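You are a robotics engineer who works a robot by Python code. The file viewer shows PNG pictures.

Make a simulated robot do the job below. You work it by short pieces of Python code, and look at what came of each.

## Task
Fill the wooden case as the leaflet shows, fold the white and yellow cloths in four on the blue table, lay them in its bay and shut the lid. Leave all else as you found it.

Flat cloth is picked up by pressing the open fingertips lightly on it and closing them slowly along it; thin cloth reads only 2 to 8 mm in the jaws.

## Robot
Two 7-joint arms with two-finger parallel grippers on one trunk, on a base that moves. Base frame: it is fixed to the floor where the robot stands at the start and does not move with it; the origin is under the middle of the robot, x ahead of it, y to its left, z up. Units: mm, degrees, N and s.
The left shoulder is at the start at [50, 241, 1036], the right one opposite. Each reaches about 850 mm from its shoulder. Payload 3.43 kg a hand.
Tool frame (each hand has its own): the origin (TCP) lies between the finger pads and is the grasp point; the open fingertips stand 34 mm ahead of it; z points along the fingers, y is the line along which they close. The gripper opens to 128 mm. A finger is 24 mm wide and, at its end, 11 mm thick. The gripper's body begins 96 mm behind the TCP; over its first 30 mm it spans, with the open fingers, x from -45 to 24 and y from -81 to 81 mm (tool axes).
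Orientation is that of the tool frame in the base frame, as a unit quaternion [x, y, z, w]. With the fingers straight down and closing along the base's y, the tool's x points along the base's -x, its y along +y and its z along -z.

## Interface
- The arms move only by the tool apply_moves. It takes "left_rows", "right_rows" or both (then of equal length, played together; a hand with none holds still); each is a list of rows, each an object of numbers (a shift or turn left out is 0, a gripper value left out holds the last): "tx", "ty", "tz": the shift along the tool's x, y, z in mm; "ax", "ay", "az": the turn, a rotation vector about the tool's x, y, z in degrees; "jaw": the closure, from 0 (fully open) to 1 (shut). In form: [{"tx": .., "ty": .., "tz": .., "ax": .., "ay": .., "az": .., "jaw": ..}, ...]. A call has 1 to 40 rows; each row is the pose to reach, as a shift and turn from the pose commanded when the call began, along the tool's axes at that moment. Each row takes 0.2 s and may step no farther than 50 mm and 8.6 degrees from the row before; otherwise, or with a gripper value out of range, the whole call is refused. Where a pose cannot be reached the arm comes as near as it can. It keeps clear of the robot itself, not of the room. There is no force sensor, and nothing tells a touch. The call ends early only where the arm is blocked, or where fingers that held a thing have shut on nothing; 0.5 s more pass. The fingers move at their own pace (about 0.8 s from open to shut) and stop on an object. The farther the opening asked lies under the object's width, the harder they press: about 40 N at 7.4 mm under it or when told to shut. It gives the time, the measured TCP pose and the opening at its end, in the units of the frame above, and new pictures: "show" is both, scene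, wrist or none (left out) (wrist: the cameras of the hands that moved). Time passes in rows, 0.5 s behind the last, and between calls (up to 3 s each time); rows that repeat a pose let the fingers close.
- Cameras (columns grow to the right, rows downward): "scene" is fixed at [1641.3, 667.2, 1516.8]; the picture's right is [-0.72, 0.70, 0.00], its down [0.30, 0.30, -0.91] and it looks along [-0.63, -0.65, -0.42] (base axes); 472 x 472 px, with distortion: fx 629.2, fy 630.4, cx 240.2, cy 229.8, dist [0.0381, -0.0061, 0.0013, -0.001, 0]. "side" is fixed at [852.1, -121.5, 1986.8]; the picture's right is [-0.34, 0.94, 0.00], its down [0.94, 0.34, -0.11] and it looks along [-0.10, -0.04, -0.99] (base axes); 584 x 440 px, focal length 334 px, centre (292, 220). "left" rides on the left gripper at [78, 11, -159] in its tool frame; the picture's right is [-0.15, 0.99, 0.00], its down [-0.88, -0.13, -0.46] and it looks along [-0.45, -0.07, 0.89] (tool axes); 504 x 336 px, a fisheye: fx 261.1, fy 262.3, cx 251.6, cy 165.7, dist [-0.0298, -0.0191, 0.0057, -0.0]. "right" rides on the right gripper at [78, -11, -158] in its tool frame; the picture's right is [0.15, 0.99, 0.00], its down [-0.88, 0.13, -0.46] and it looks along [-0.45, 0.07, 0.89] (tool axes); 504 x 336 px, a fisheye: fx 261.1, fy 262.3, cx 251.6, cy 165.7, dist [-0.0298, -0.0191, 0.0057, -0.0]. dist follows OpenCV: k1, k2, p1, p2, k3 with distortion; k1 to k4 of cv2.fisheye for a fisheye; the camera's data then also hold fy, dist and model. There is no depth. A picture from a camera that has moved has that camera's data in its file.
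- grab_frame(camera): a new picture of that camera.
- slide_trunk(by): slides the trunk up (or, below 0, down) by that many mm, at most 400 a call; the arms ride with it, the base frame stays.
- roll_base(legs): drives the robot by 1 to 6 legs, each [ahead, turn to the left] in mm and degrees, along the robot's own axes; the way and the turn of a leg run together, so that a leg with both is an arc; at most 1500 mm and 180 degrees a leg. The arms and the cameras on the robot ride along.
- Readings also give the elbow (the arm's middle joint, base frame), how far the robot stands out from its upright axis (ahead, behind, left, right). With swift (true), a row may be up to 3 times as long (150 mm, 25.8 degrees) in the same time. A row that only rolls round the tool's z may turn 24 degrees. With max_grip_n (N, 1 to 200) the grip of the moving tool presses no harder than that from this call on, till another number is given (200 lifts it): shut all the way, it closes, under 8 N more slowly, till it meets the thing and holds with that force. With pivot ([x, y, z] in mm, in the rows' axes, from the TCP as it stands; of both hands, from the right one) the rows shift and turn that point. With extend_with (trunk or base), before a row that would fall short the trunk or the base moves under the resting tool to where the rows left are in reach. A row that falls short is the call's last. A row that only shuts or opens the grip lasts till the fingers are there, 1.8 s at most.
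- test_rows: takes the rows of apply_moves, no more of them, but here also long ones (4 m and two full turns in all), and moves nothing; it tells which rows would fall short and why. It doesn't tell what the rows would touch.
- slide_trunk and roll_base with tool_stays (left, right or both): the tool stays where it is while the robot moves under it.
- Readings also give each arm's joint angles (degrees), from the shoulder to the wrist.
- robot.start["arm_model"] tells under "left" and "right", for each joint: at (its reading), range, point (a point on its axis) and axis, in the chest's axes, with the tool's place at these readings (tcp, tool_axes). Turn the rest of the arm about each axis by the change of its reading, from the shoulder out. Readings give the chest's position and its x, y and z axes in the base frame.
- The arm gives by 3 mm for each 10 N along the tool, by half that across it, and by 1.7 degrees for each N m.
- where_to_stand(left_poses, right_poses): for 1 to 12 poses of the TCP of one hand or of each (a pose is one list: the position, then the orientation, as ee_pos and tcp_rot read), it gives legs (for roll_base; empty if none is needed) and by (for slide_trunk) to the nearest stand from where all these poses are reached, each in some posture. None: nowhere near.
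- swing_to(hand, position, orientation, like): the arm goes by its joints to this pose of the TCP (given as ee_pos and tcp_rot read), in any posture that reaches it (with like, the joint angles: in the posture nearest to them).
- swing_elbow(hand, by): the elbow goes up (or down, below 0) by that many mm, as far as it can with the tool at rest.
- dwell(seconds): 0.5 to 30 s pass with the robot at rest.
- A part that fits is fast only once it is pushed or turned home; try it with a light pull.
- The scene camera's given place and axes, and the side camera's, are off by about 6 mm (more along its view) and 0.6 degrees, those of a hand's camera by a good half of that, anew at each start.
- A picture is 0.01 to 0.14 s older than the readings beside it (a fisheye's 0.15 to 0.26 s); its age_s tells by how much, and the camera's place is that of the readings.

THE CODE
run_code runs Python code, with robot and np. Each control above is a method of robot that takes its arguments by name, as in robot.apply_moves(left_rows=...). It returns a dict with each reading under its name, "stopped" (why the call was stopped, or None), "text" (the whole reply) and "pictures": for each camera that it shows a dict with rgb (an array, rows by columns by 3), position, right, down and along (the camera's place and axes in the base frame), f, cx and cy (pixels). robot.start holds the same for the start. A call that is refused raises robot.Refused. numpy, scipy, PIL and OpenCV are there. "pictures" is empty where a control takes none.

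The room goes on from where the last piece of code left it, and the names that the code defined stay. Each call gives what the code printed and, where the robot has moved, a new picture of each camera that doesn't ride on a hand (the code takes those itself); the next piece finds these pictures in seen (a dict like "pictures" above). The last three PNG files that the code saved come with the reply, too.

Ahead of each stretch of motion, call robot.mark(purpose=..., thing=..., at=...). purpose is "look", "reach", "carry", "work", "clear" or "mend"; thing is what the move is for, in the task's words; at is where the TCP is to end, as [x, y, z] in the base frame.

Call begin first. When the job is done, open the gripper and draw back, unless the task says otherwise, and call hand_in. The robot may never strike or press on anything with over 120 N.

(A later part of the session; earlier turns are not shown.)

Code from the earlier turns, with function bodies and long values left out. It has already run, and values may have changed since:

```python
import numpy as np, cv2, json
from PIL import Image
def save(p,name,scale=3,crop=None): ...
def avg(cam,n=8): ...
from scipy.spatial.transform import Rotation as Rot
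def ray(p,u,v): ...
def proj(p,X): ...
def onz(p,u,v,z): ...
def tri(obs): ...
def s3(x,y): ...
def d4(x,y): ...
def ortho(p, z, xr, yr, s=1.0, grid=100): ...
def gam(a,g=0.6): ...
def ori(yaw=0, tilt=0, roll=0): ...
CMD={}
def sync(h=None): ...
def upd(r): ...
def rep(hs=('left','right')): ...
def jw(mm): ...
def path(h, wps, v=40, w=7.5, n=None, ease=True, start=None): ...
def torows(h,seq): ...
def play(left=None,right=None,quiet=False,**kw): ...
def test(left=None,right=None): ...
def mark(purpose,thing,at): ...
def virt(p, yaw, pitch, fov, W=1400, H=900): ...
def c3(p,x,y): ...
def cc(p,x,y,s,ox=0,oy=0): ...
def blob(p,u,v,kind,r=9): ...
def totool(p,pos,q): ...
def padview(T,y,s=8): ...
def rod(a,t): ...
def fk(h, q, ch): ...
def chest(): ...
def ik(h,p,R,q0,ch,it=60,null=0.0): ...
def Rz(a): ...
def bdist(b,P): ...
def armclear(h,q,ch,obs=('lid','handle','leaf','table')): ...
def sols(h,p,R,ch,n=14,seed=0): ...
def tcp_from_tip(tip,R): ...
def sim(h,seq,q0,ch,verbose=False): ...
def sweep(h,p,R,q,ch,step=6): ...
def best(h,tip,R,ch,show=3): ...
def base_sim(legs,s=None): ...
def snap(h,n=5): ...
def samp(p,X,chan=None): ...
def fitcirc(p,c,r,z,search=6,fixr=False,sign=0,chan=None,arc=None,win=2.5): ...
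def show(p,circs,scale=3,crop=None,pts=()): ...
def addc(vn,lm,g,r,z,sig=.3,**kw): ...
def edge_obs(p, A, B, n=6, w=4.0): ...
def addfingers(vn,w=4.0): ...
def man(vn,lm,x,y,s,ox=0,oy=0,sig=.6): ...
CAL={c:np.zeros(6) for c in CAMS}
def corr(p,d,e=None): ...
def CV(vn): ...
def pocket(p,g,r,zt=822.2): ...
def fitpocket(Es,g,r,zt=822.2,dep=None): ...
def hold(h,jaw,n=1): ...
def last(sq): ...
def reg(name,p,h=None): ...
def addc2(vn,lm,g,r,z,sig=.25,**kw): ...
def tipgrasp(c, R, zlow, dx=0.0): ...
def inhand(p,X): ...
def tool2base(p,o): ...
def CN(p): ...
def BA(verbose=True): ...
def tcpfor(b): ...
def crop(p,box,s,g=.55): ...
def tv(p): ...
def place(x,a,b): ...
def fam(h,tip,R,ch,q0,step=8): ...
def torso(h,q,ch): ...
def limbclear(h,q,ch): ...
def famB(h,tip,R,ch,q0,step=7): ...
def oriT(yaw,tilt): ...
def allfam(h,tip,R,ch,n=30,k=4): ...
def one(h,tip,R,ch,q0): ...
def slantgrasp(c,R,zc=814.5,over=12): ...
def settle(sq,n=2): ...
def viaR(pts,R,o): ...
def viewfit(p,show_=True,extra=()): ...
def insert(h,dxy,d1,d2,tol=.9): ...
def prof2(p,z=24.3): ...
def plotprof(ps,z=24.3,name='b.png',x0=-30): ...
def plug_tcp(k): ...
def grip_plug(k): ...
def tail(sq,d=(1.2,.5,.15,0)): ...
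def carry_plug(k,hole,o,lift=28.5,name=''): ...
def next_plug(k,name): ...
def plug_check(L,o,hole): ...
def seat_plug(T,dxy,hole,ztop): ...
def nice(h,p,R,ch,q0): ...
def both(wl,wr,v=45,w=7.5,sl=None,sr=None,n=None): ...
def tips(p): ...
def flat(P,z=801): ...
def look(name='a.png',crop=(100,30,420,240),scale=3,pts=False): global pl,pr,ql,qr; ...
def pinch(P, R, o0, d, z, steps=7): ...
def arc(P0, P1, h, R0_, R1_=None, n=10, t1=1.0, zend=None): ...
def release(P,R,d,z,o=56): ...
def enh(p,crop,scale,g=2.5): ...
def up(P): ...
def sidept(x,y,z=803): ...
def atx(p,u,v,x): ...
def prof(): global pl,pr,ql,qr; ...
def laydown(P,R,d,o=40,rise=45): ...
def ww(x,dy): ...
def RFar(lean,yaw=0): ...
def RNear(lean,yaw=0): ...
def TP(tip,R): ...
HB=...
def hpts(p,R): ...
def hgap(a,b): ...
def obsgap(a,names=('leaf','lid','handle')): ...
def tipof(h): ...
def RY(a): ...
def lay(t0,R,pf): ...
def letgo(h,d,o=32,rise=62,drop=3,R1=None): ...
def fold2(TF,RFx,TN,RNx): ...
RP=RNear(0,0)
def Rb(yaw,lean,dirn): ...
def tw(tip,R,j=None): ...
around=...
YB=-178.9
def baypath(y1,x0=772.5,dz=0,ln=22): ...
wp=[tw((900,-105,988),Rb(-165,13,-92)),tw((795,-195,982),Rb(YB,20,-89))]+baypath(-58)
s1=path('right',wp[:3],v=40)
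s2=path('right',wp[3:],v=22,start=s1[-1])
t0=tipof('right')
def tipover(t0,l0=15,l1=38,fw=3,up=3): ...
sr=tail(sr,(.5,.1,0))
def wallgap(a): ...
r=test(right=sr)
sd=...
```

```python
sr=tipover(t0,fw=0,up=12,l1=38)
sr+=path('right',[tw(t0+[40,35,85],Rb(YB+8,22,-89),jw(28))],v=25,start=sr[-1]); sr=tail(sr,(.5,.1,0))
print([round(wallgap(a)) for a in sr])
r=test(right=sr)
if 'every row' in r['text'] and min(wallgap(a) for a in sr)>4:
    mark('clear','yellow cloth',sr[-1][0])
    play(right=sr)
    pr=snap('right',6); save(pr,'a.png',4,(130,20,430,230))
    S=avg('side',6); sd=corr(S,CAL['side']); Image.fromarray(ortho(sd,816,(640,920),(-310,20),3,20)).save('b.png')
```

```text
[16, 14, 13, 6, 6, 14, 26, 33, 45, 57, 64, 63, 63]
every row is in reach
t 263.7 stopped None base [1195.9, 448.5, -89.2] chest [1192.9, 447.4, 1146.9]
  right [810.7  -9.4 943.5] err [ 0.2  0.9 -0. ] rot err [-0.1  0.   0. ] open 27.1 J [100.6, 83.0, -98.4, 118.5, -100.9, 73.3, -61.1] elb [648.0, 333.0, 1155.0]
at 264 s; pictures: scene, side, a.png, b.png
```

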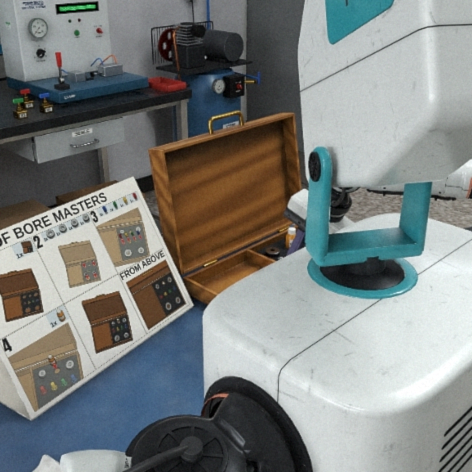

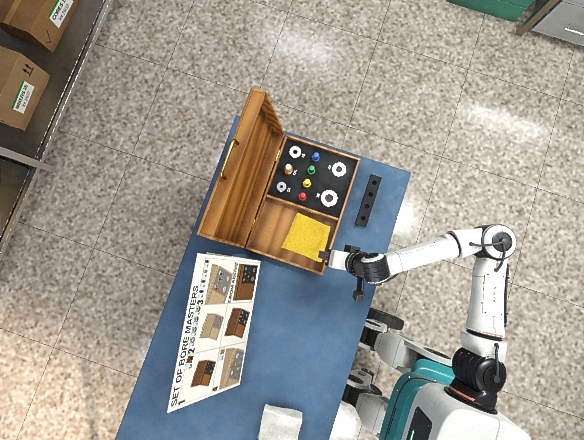

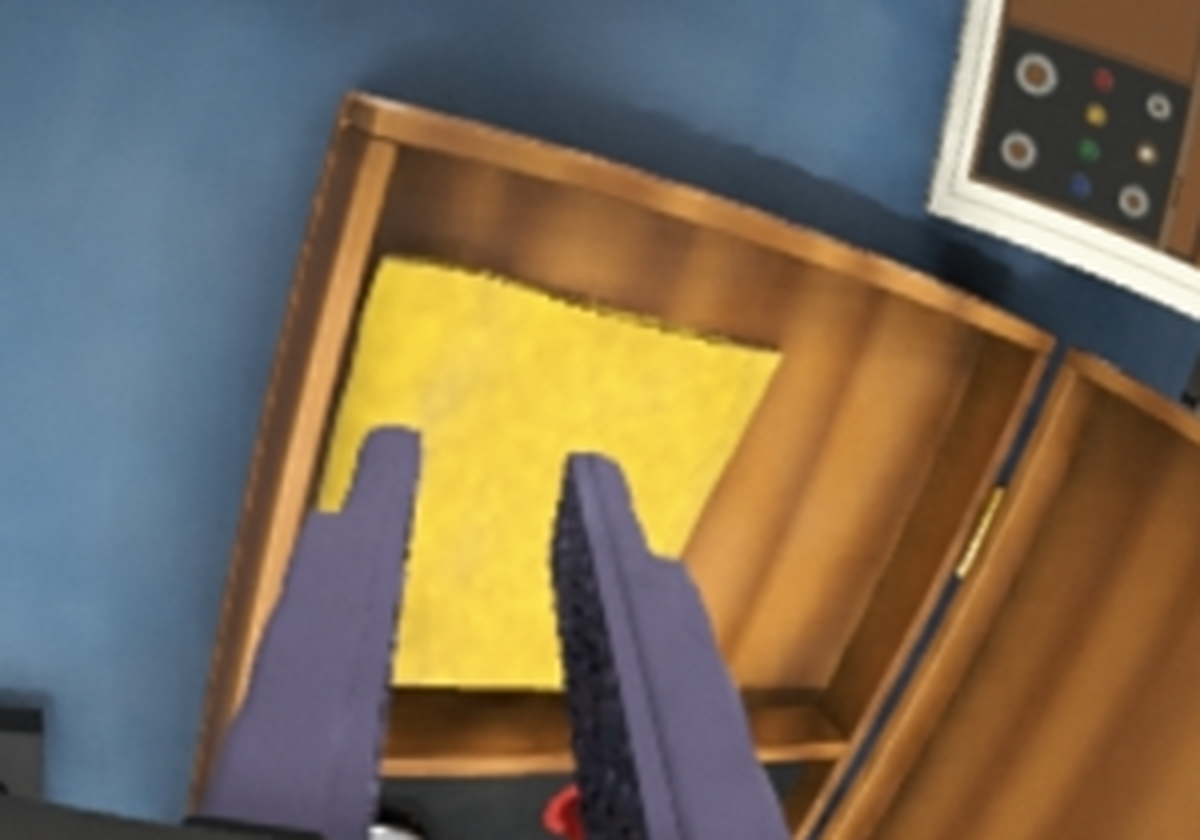

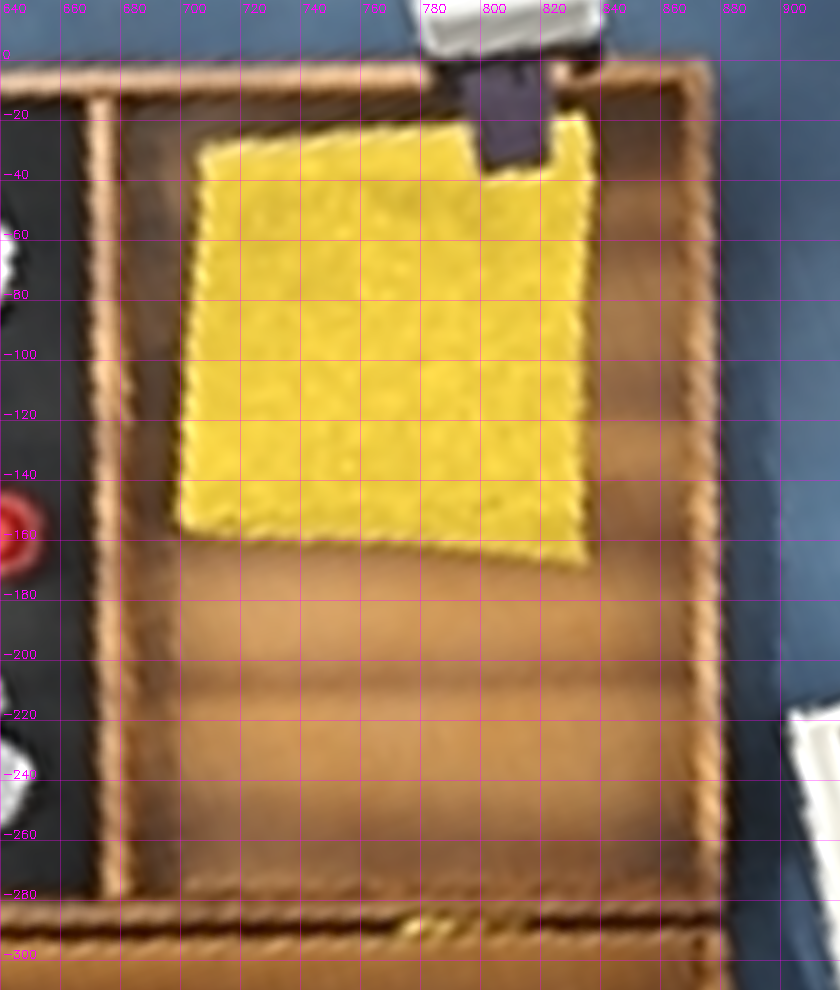

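```python
RW=RY(-6)*RNear(0,6)
TW=np.array([1344.,28,804.6])
sr=path('right',[tw((1080,20,925),Rb(-128,8,-60),jw(42)),tw((1300,30,885),RY(-6)*RNear(0,2),jw(48)),tw(TW+[0,0,48],RW,jw(48))],v=45,w=8); sr=tail(sr,(1,.3,0))
s2=path('right',[tw(TW,RW,jw(48))],v=20,start=sr[-1])
print([round(hgap(a,(CMD['left'][0],CMD['left'][1]))) for a in sr+s2])
r=test(right=sr+s2)
if 'every row' in r['text']:
    mark('reach','white cloth',TP(TW,RW))
    play(right=sr)
    pr=snap('right',6); qr=CN(pr); Image.fromarray(show(qr,[],scale=4,crop=(150,10,430,220),pts=flat(tips(pr),805))).save('a.png')
    Image.fromarray(ortho(qr,806,(1280,1520),(-70,130),4,20)).save('b.png')
```

```text
[530, 491, 454, 418, 384, 351, 306, 263, 221, 182, 145, 106, 72, 58, 58, 58, 59, 62, 69, 73]
every row is in reach
t 267.0 stopped None base [1195.9, 448.5, -89.2] chest [1192.9, 447.5, 1147.5]
  right [1340.2   28.7  886.3] err [-0.2  0.7 -0.1] rot err [-0.2 -0.   0.2] open 48.3 J [92.6, -8.9, -98.3, 72.5, -84.0, 76.5, -104.8] elb [1024.0, 92.0, 1159.0]
at 267 s; pictures: scene, side, a.png, b.png
```

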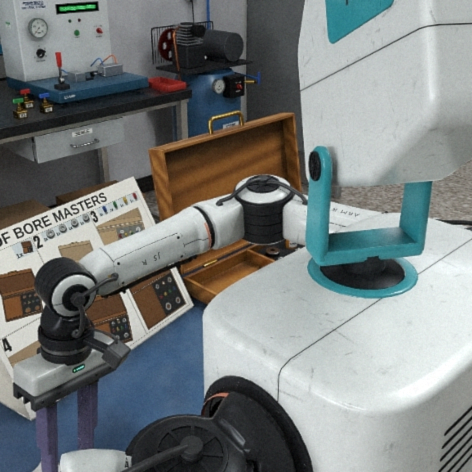

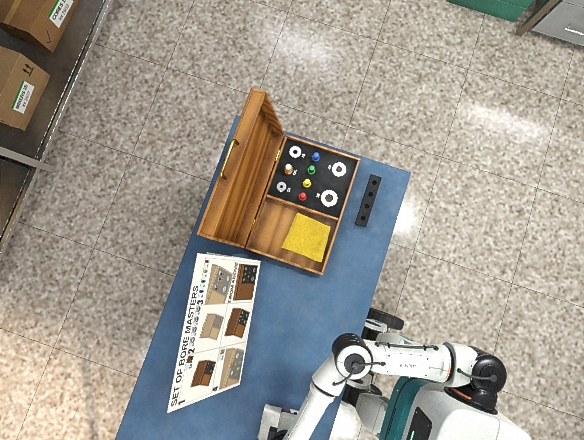

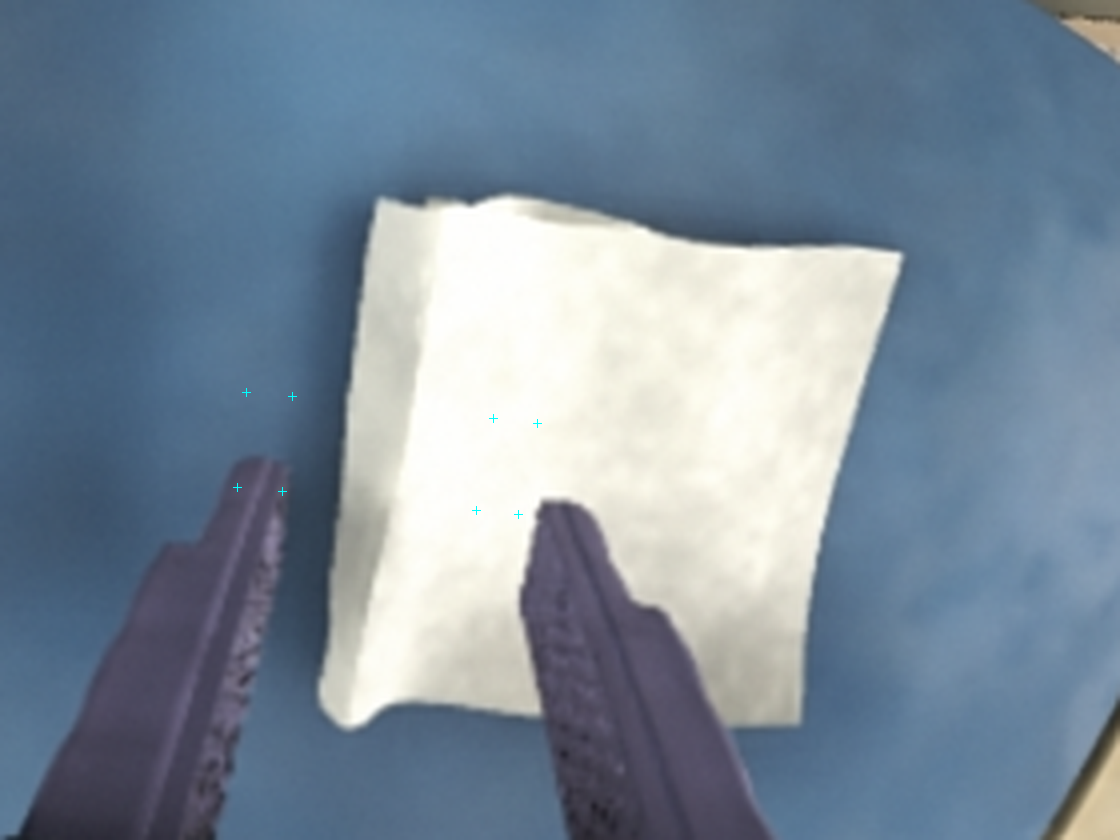

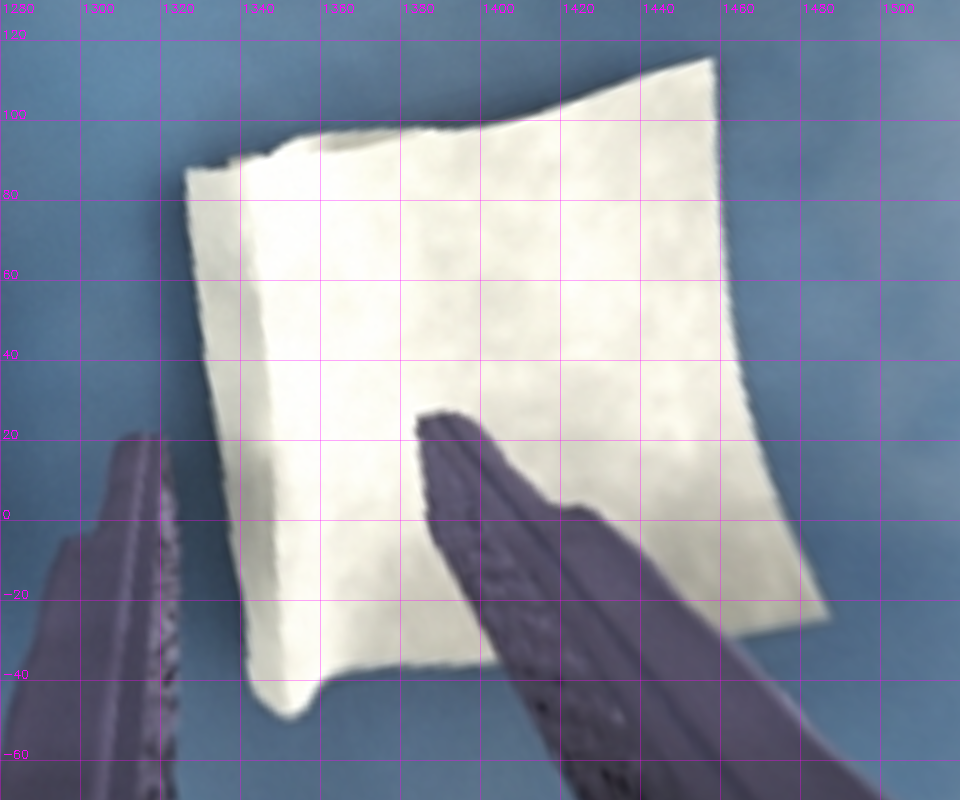

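```python
TW=np.array([1345.,29,804.8]); PW=TP(TW,RW)
sr=path('right',[(PW,RW,jw(48))],v=18); sr=tail(sr,(1.2,0))
mark('reach','white cloth',PW)
play(right=sr+pinch(PW,RW,48,(.15,0),PW[2],steps=6))
pr=snap('right',5); save(pr,'a.png',4,(150,40,420,220))
```

```text
t 271.2 stopped None base [1195.9, 448.5, -89.2] chest [1192.9, 447.5, 1147.5]
  right [1344.6   29.2  838.7] err [-0.1  0.2  0.1] rot err [-0.1 -0.1  0.2] open 4.1 J [87.9, -10.5, -101.8, 70.0, -87.2, 72.5, -105.2] elb [1032.0, 94.0, 1132.0]
at 271 s; pictures: scene, side, a.png
```

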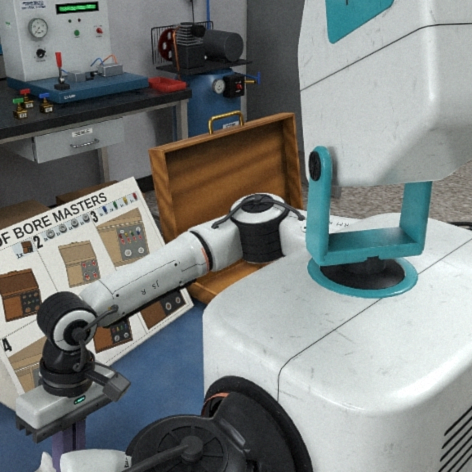

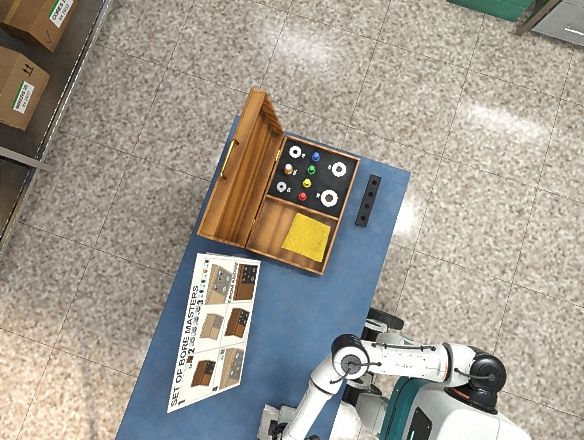

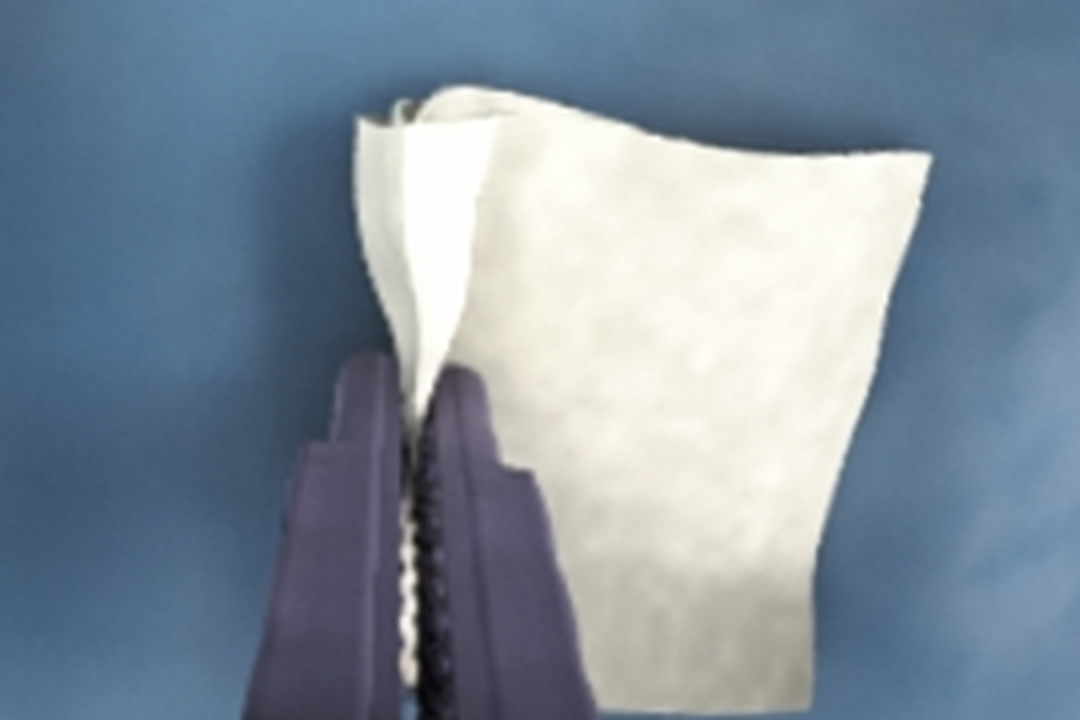

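```python
t0=tipof('right')
sr=path('right',[tw(t0+[6,1,55],RW),tw(t0+[0,0,135],RY(-5)*ori(-88)),tw((1230,15,980),ori(-105)),tw((1010,-40,988),Rb(-145,6,-100))],v=42); sr=tail(sr,(.5,.1,0))
print([round(hgap(a,(CMD['left'][0],CMD['left'][1]))) for a in sr],[round(obsgap(a)) for a in sr])
r=test(right=sr)
if 'every row' in r['text']:
    mark('carry','white cloth',[772,-125,868])
    play(right=sr)
    pr=snap('right',6); save(pr,'a.png',5,(150,40,350,200))
    SC=avg('scene',6); S=avg('side',6); sc=corr(SC,CAL['scene']); sd=corr(S,CAL['side'])
    Image.fromarray(np.hstack([around(sc,(1010,-40,930),130,150,6),around(sd,(1010,-40,930),90,100,9)])).save('b.png')
```

```text
[55, 46, 46, 51, 77, 120, 161, 199, 239, 282, 314, 344, 359, 359, 359] [217, 217, 221, 223, 220, 205, 195, 193, 190, 188, 186, 184, 184, 184, 184]
every row is in reach
t 274.8 stopped None base [1195.9, 448.5, -89.2] chest [1192.9, 447.4, 1147.2]
  right [1010.1  -36.  1021.7] err [-0.5  0.5 -0.1] rot err [-0.2 -0.1 -0.3] open 4.1 J [110.7, 40.9, -97.5, 99.6, -79.2, 91.2, -66.1] elb [768.0, 159.0, 1232.0]
at 276 s; pictures: scene, side, a.png, b.png
```

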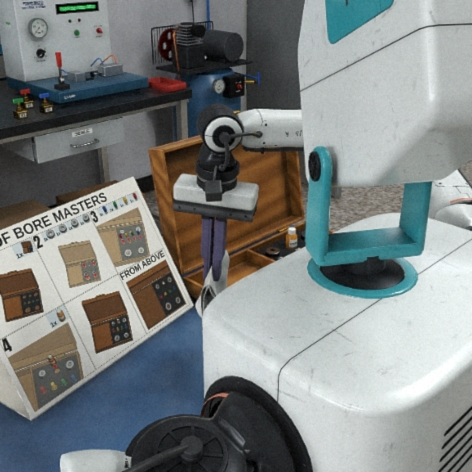

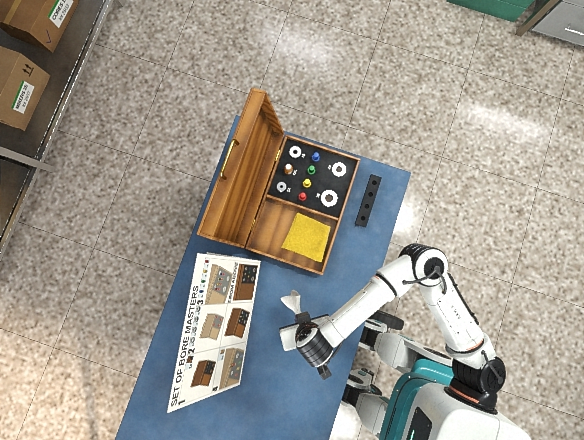

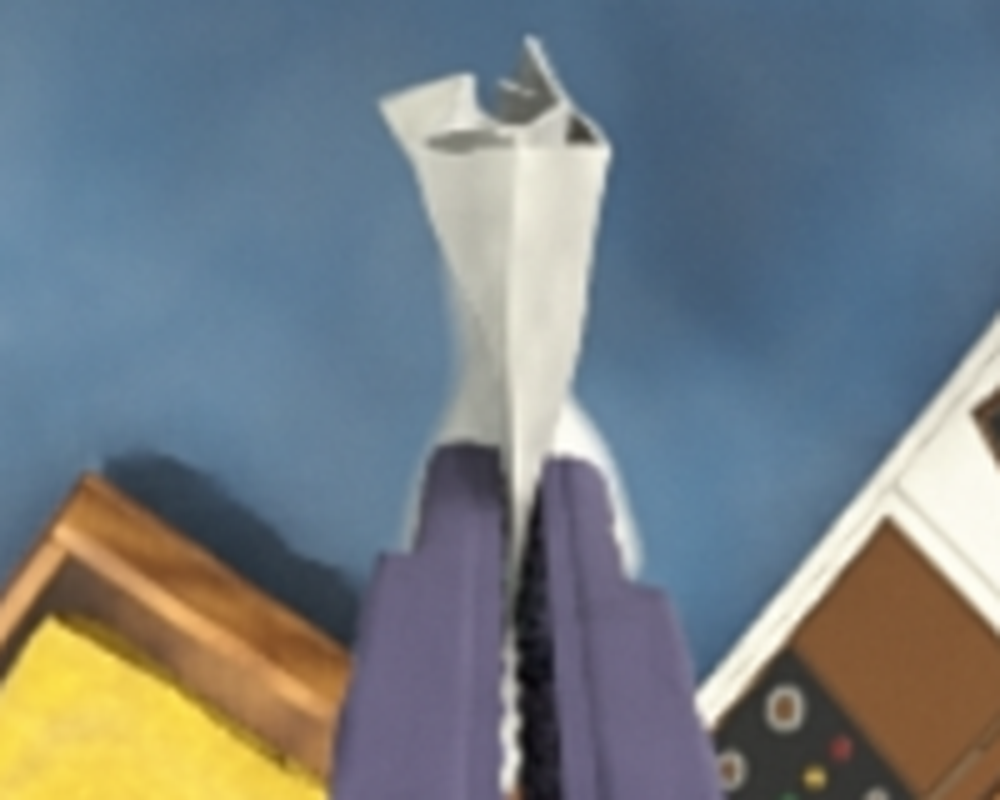

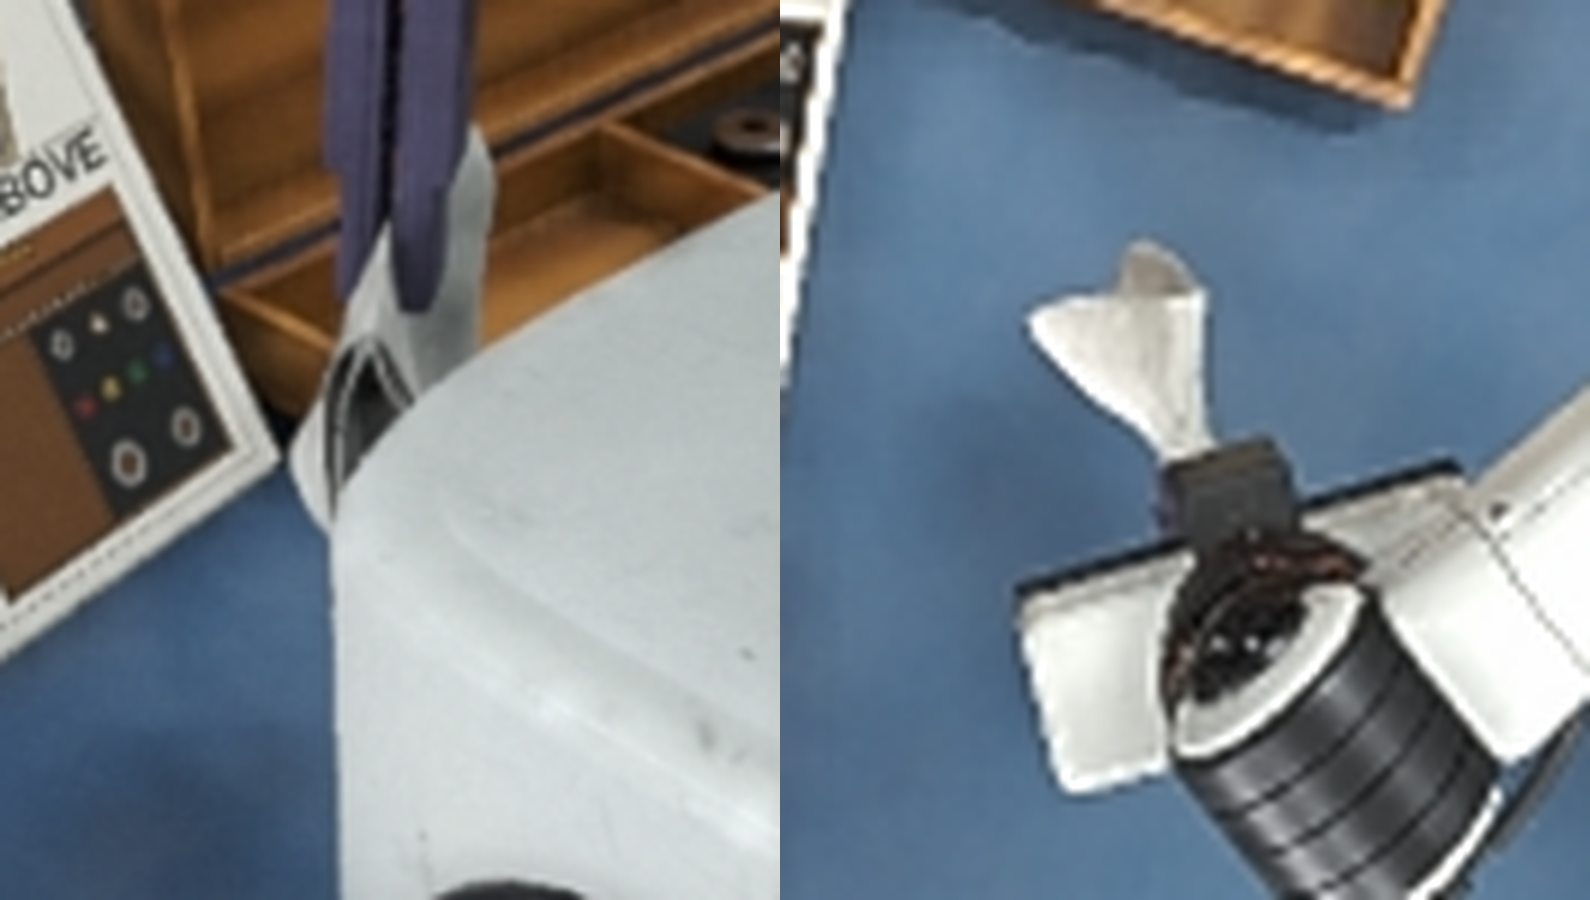

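```python
X=lambda y: 775-0.02*(y+146)
pf=[(-255,955,22),(-247,934,22),(-218,915,22),(-183,878,22),(-150,848,26),(-136,838,30)]
wp=[tw((880,-115,992),Rb(-168,14,-92)),tw((790,-215,988),Rb(YB,21,-89))]+[tw((X(y),y,z),Rb(YB,l,-89)) for y,z,l in pf]
s1=path('right',wp[:3],v=40); s2=path('right',wp[3:],v=21,start=s1[-1]); sr=s1+tail(s2,(1,.3,0))
print(len(sr),[round(obsgap(a,('leaf',))) for a in sr],[round(obsgap(a,('lid',))) for a in sr])
r=test(right=sr)
if 'every row' in r['text'] and min(obsgap(a) for a in sr)>25:
    mark('carry','white cloth',sr[-1][0])
    play(right=sr)
    pr=snap('right',6); save(pr,'a.png',4,(130,20,430,230))
    S=avg('side',6); sd=corr(S,CAL['side']); Image.fromarray(ortho(sd,816,(640,920),(-310,20),3,20)).save('b.png')
```

```text
22 [184, 182, 171, 157, 141, 124, 117, 117, 118, 119, 119, 120, 126, 132, 138, 145, 154, 164, 174, 180, 180, 180] [241, 213, 183, 157, 136, 110, 83, 55, 25, 11, 12, 19, 35, 47, 58, 68, 80, 92, 105, 112, 112, 112]
every row is in reach
at 276 s; pictures: scene, side
```

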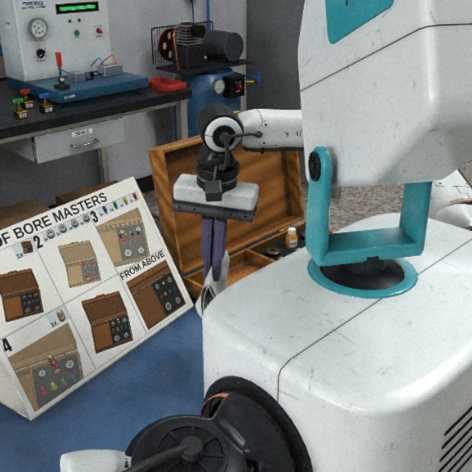

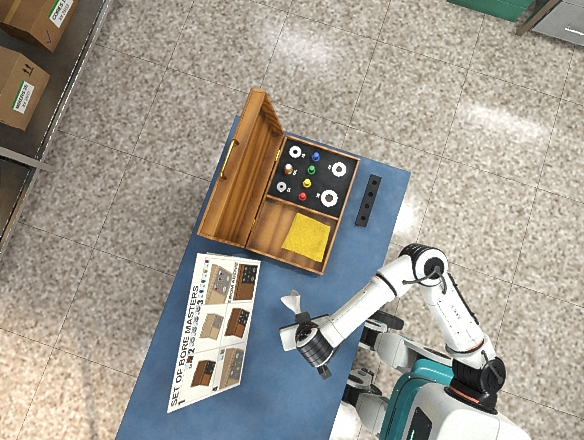

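```python
HB[4]=(np.array([0,0,-31.]),np.array([14,26,65.]))
print(min(obsgap(a) for a in sr))
if min(obsgap(a) for a in sr)>25:
    mark('carry','white cloth',sr[-1][0])
    play(right=sr)
    pr=snap('right',6); save(pr,'a.png',4,(130,20,430,230))
    S=avg('side',6); sd=corr(S,CAL['side']); Image.fromarray(ortho(sd,816,(640,920),(-310,20),3,20)).save('b.png')
```

```text
32.786781759382436
t 281.1 stopped None base [1195.9, 448.5, -89.2] chest [1192.9, 447.4, 1147.5]
  right [ 773.8 -118.2  867.2] err [-0.7  0.8 -0.2] rot err [-0.2 -0.1 -0. ] open 3.9 J [90.3, 71.4, -104.1, 95.4, -106.6, 49.2, -58.9] elb [667.0, 273.0, 1143.0]
at 281 s; pictures: scene, side, a.png, b.png
```

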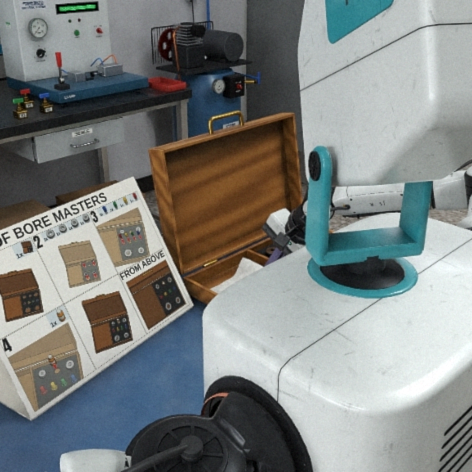

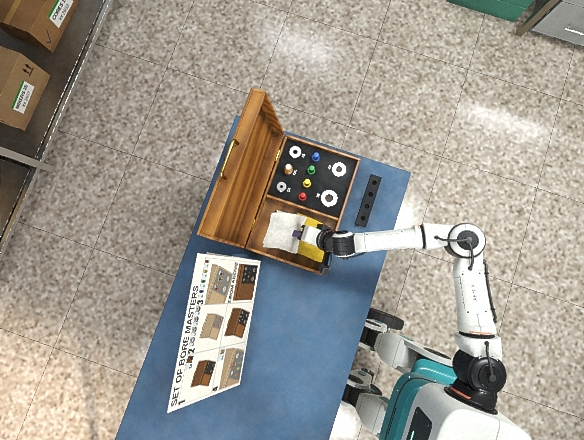

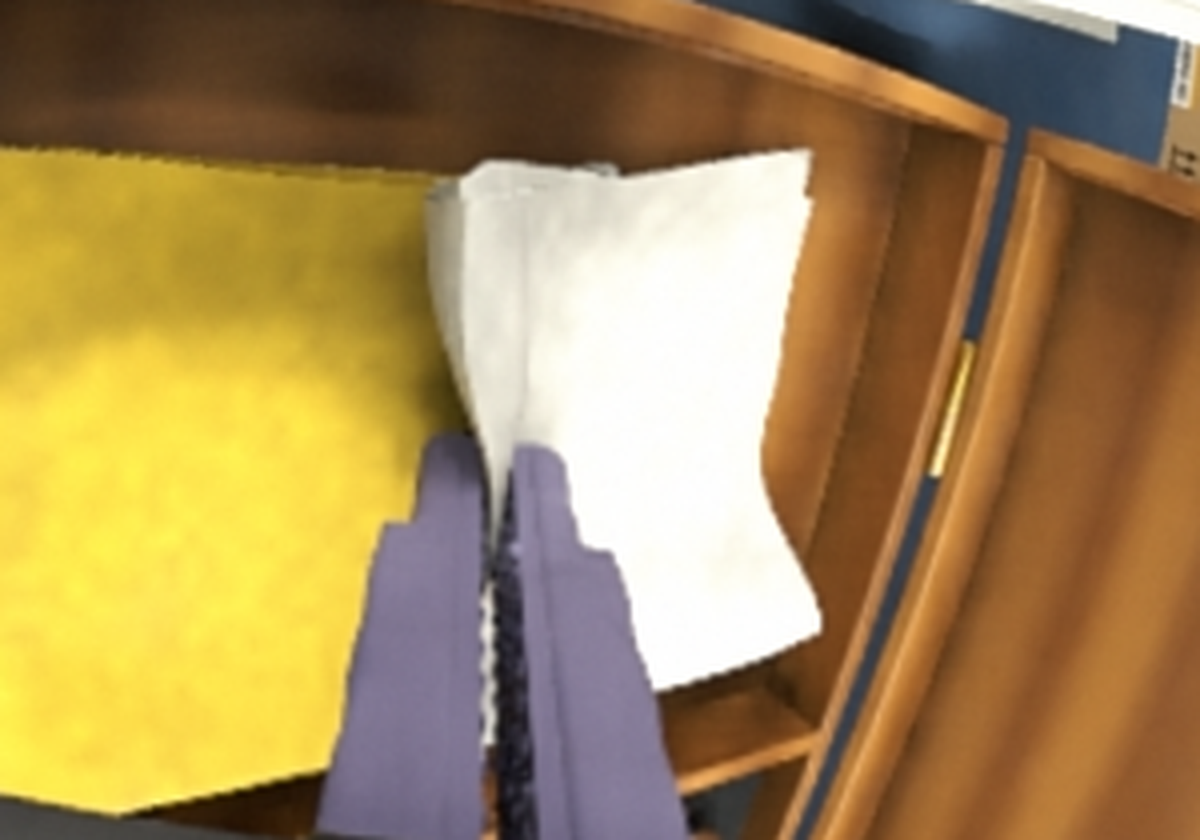

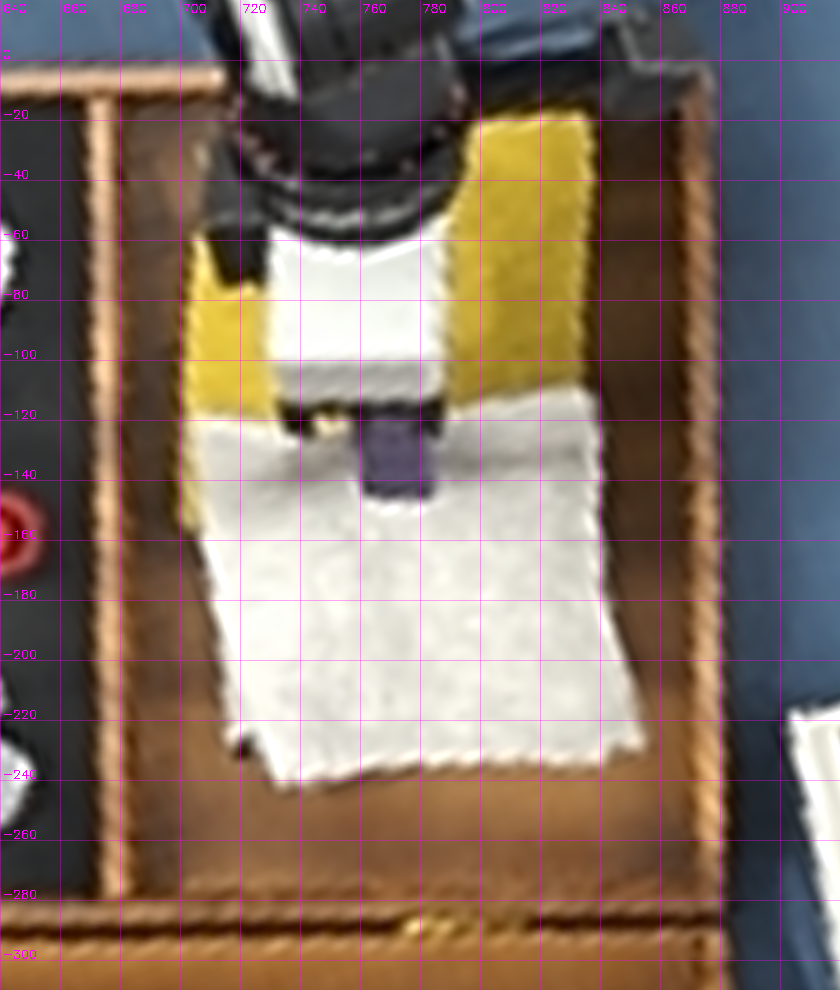

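```python
pr=snap('right',14); qr=CN(pr); SC=avg('scene',14); sc=corr(SC,CAL['scene'])
g=pr['rgb'].astype(float)[45:100,228:342]; g=np.clip(255*(g/255)**2.2,0,255).astype(np.uint8)
Image.fromarray(g).resize((114*12,55*12),Image.LANCZOS).save('a.png')
save(SC,'b.png',14,(195,245,285,305))
Image.fromarray(ortho(qr,818,(780,880),(-270,-90),6,20)).save('c.png')
```

```text
at 281 s; pictures: a.png, b.png, c.png
```

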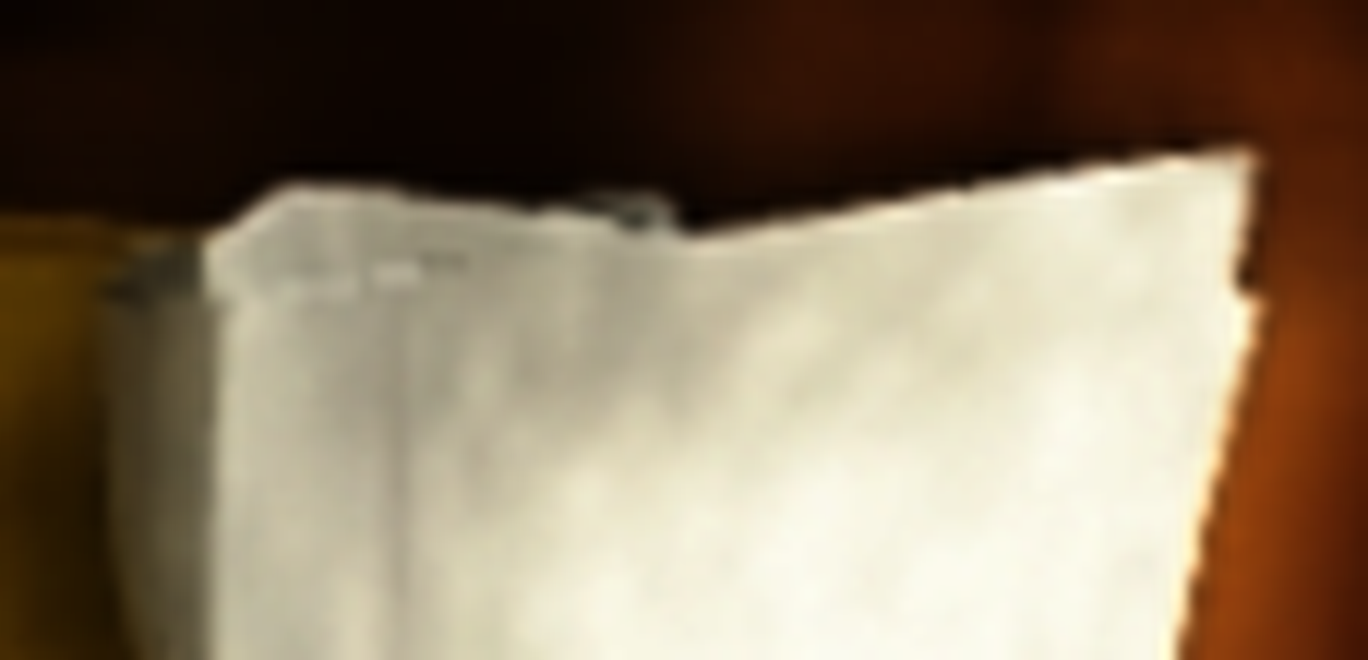

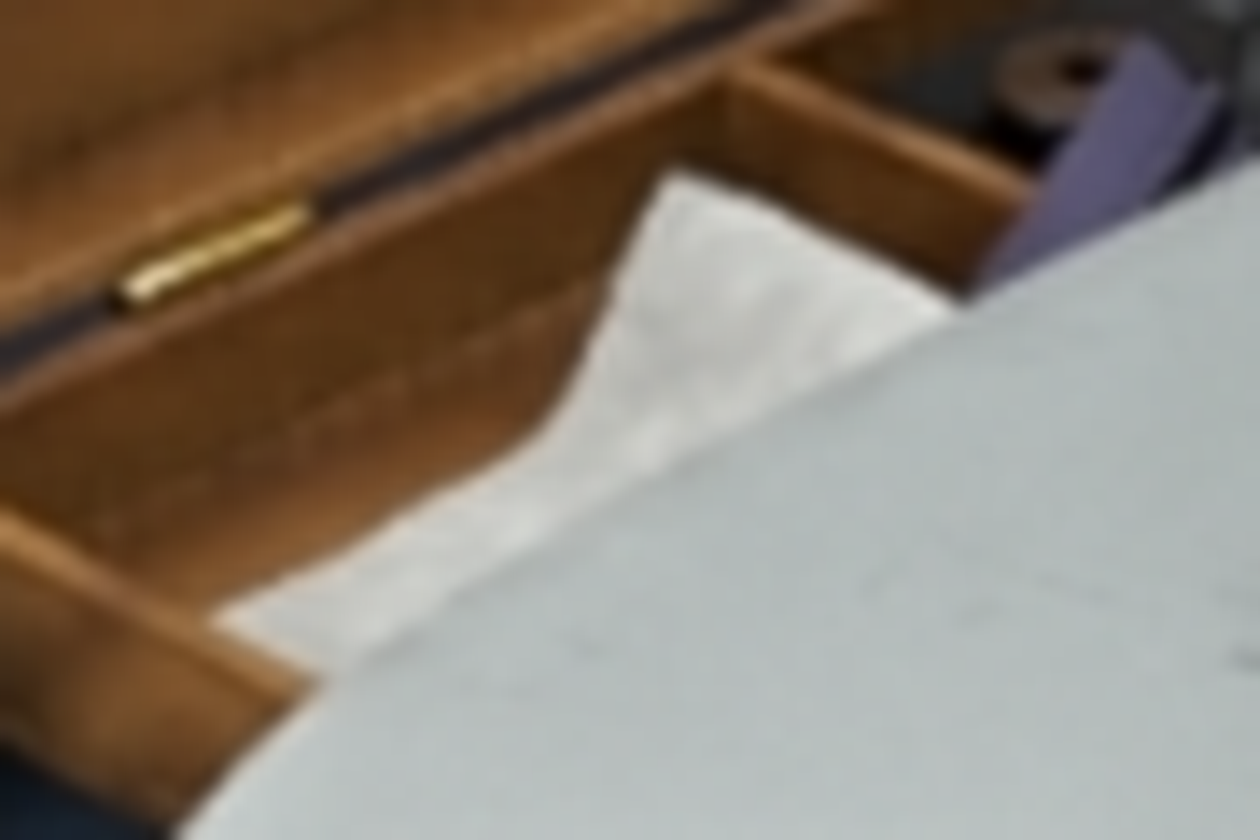

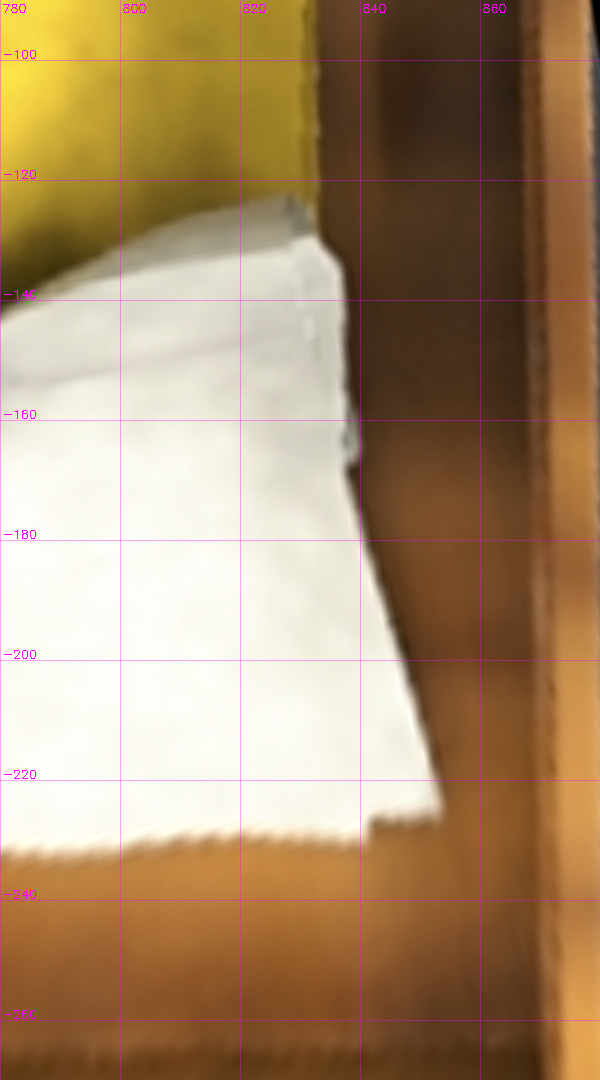

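```python
a=pr['rgb']
for v in range(58,67): print(v,[tuple(int(x) for x in a[v,u]) for u in range(275,286,1)][::2])
print(np.round(proj(qr,np.array([835.,-168,816])),1),np.round(proj(qr,np.array([833.,-120,817])),1),qr['position'])
g=pr['rgb'].astype(float)[50:76,255:300]; Image.fromarray(np.clip(g*1.25,0,255).astype(np.uint8)).resize((45*28,26*28),Image.BICUBIC).save('a.png')
S=avg('side',14); sd=corr(S,CAL['side']); Image.fromarray(enh(S,(255,203,320,262),16,3)).save('b.png')
```

```text
58 [(64, 42, 23), (70, 46, 26), (74, 49, 28), (78, 52, 29), (83, 55, 32), (86, 58, 33)]
59 [(61, 40, 22), (68, 47, 28), (70, 49, 29), (73, 51, 30), (78, 53, 31), (81, 54, 30)]
60 [(64, 47, 31), (87, 71, 55), (91, 75, 59), (94, 78, 60), (83, 63, 44), (76, 51, 29)]
61 [(97, 85, 70), (117, 107, 93), (133, 124, 110), (145, 136, 122), (121, 107, 91), (70, 49, 29)]
62 [(163, 156, 142), (134, 128, 114), (143, 138, 124), (152, 148, 134), (160, 151, 138), (67, 50, 34)]
63 [(219, 215, 200), (208, 204, 189), (170, 166, 152), (145, 142, 129), (174, 169, 157), (85, 73, 59)]
64 [(222, 218, 203), (219, 215, 200), (204, 200, 185), (191, 187, 173), (205, 201, 188), (165, 156, 143)]
65 [(218, 214, 198), (214, 210, 194), (212, 208, 193), (213, 209, 194), (221, 217, 203), (224, 218, 203)]
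66 [(216, 212, 196), (212, 208, 193), (209, 205, 190), (213, 209, 194), (218, 215, 199), (228, 223, 207)]
[282.7  66.1] [233.5  62.4] [848.7 -27.  997.4]
at 281 s; pictures: a.png, b.png
```

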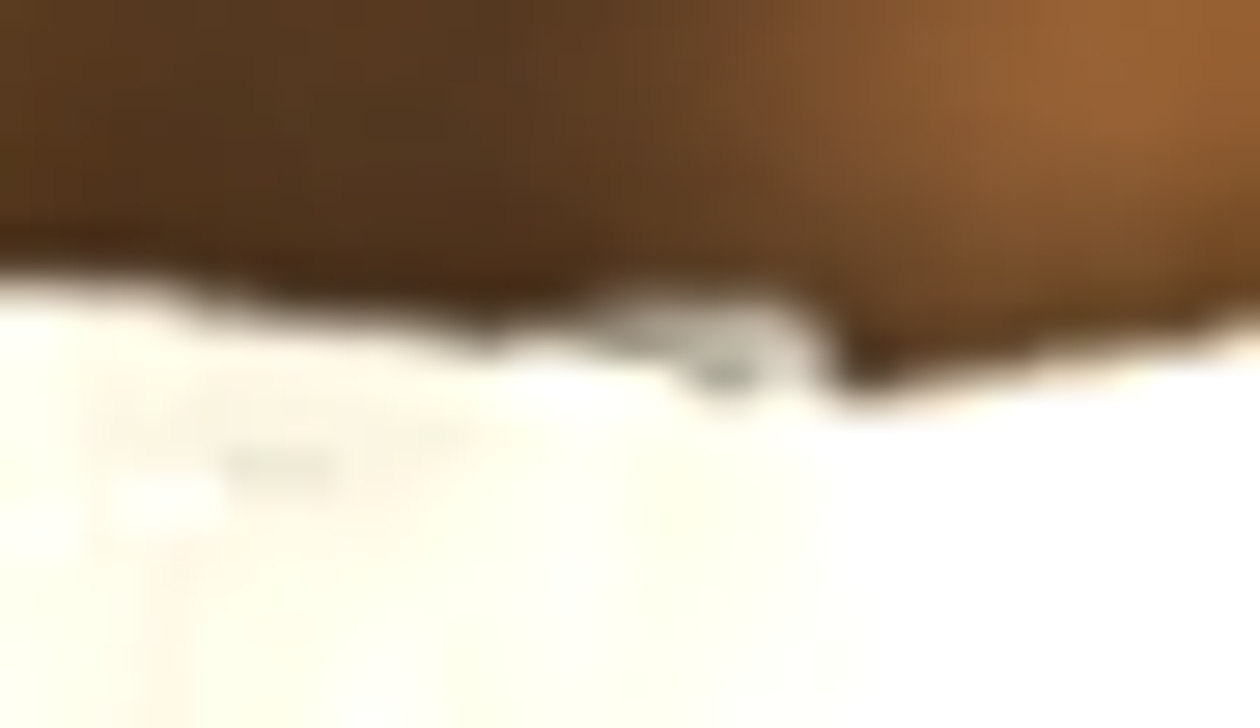

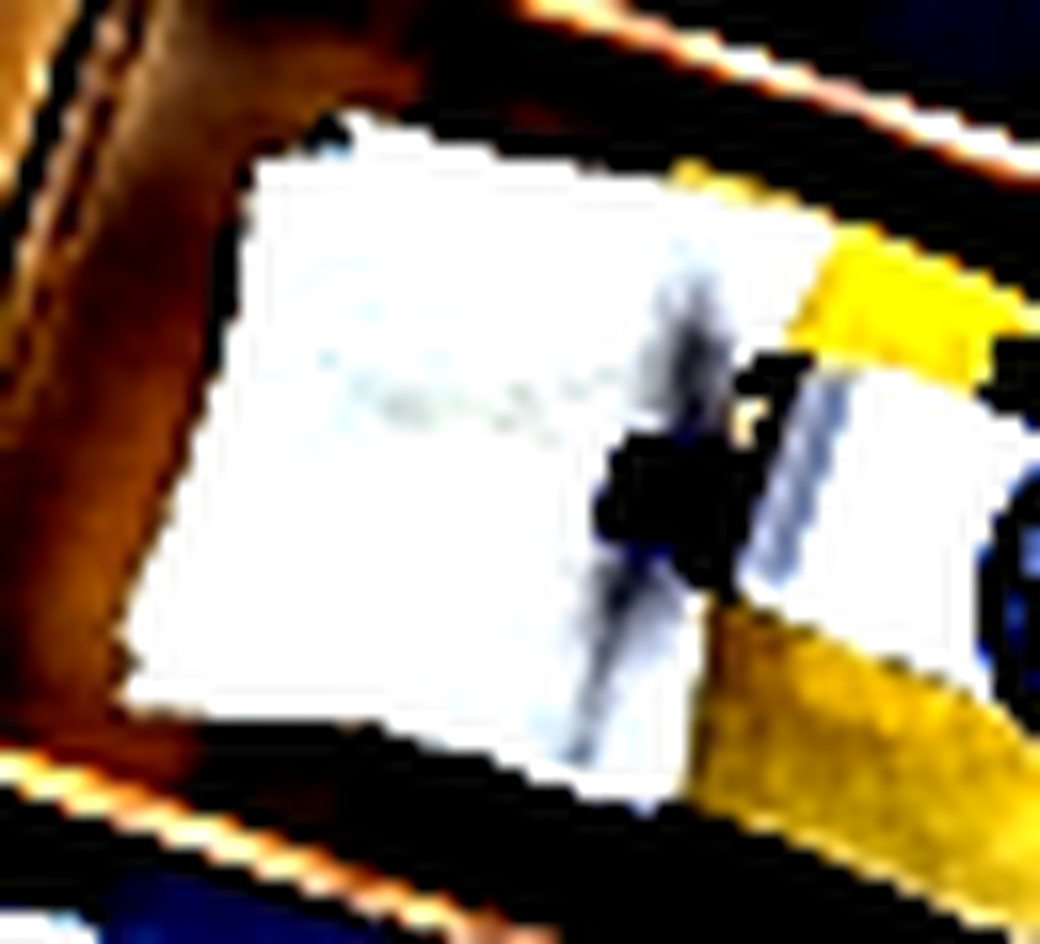

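```python
pf=[(-150,862,27),(-190,915,22),(-232,968,16),(-238,985,14)]
sr=path('right',[tw((X(y),y,z),Rb(YB,l,-89)) for y,z,l in pf],v=32); sr=tail(sr,(-.5,-.1,0))
print([round(obsgap(a)) for a in sr])
r=test(right=sr)
if 'every row' in r['text'] and min(obsgap(a) for a in sr)>20:
    mark('mend','white cloth',sr[-1][0])
    play(right=sr)
    pr=snap('right',10); save(pr,'a.png',6,(170,30,340,190))
    SC=avg('scene',10); S=avg('side',10); sc=corr(SC,CAL['scene']); sd=corr(S,CAL['side'])
    Image.fromarray(np.hstack([around(sc,(775,-238,915),100,120,8),around(sd,(775,-220,880),80,96,10)])).save('b.png')
```

```text
[126, 113, 99, 84, 67, 55, 53, 53, 53]
every row is in reach
t 283.1 stopped None base [1196.0, 448.5, -89.2] chest [1193.0, 447.3, 1147.5]
  right [ 776.5 -229.4 1017.4] err [-0.2  0.4 -0.6] rot err [-0.2 -0.  -0.1] open 3.9 J [101.4, 32.2, -95.4, 29.2, -85.1, 84.4, -93.4] elb [808.0, 124.0, 1199.0]
at 285 s; pictures: scene, side, a.png, b.png
```

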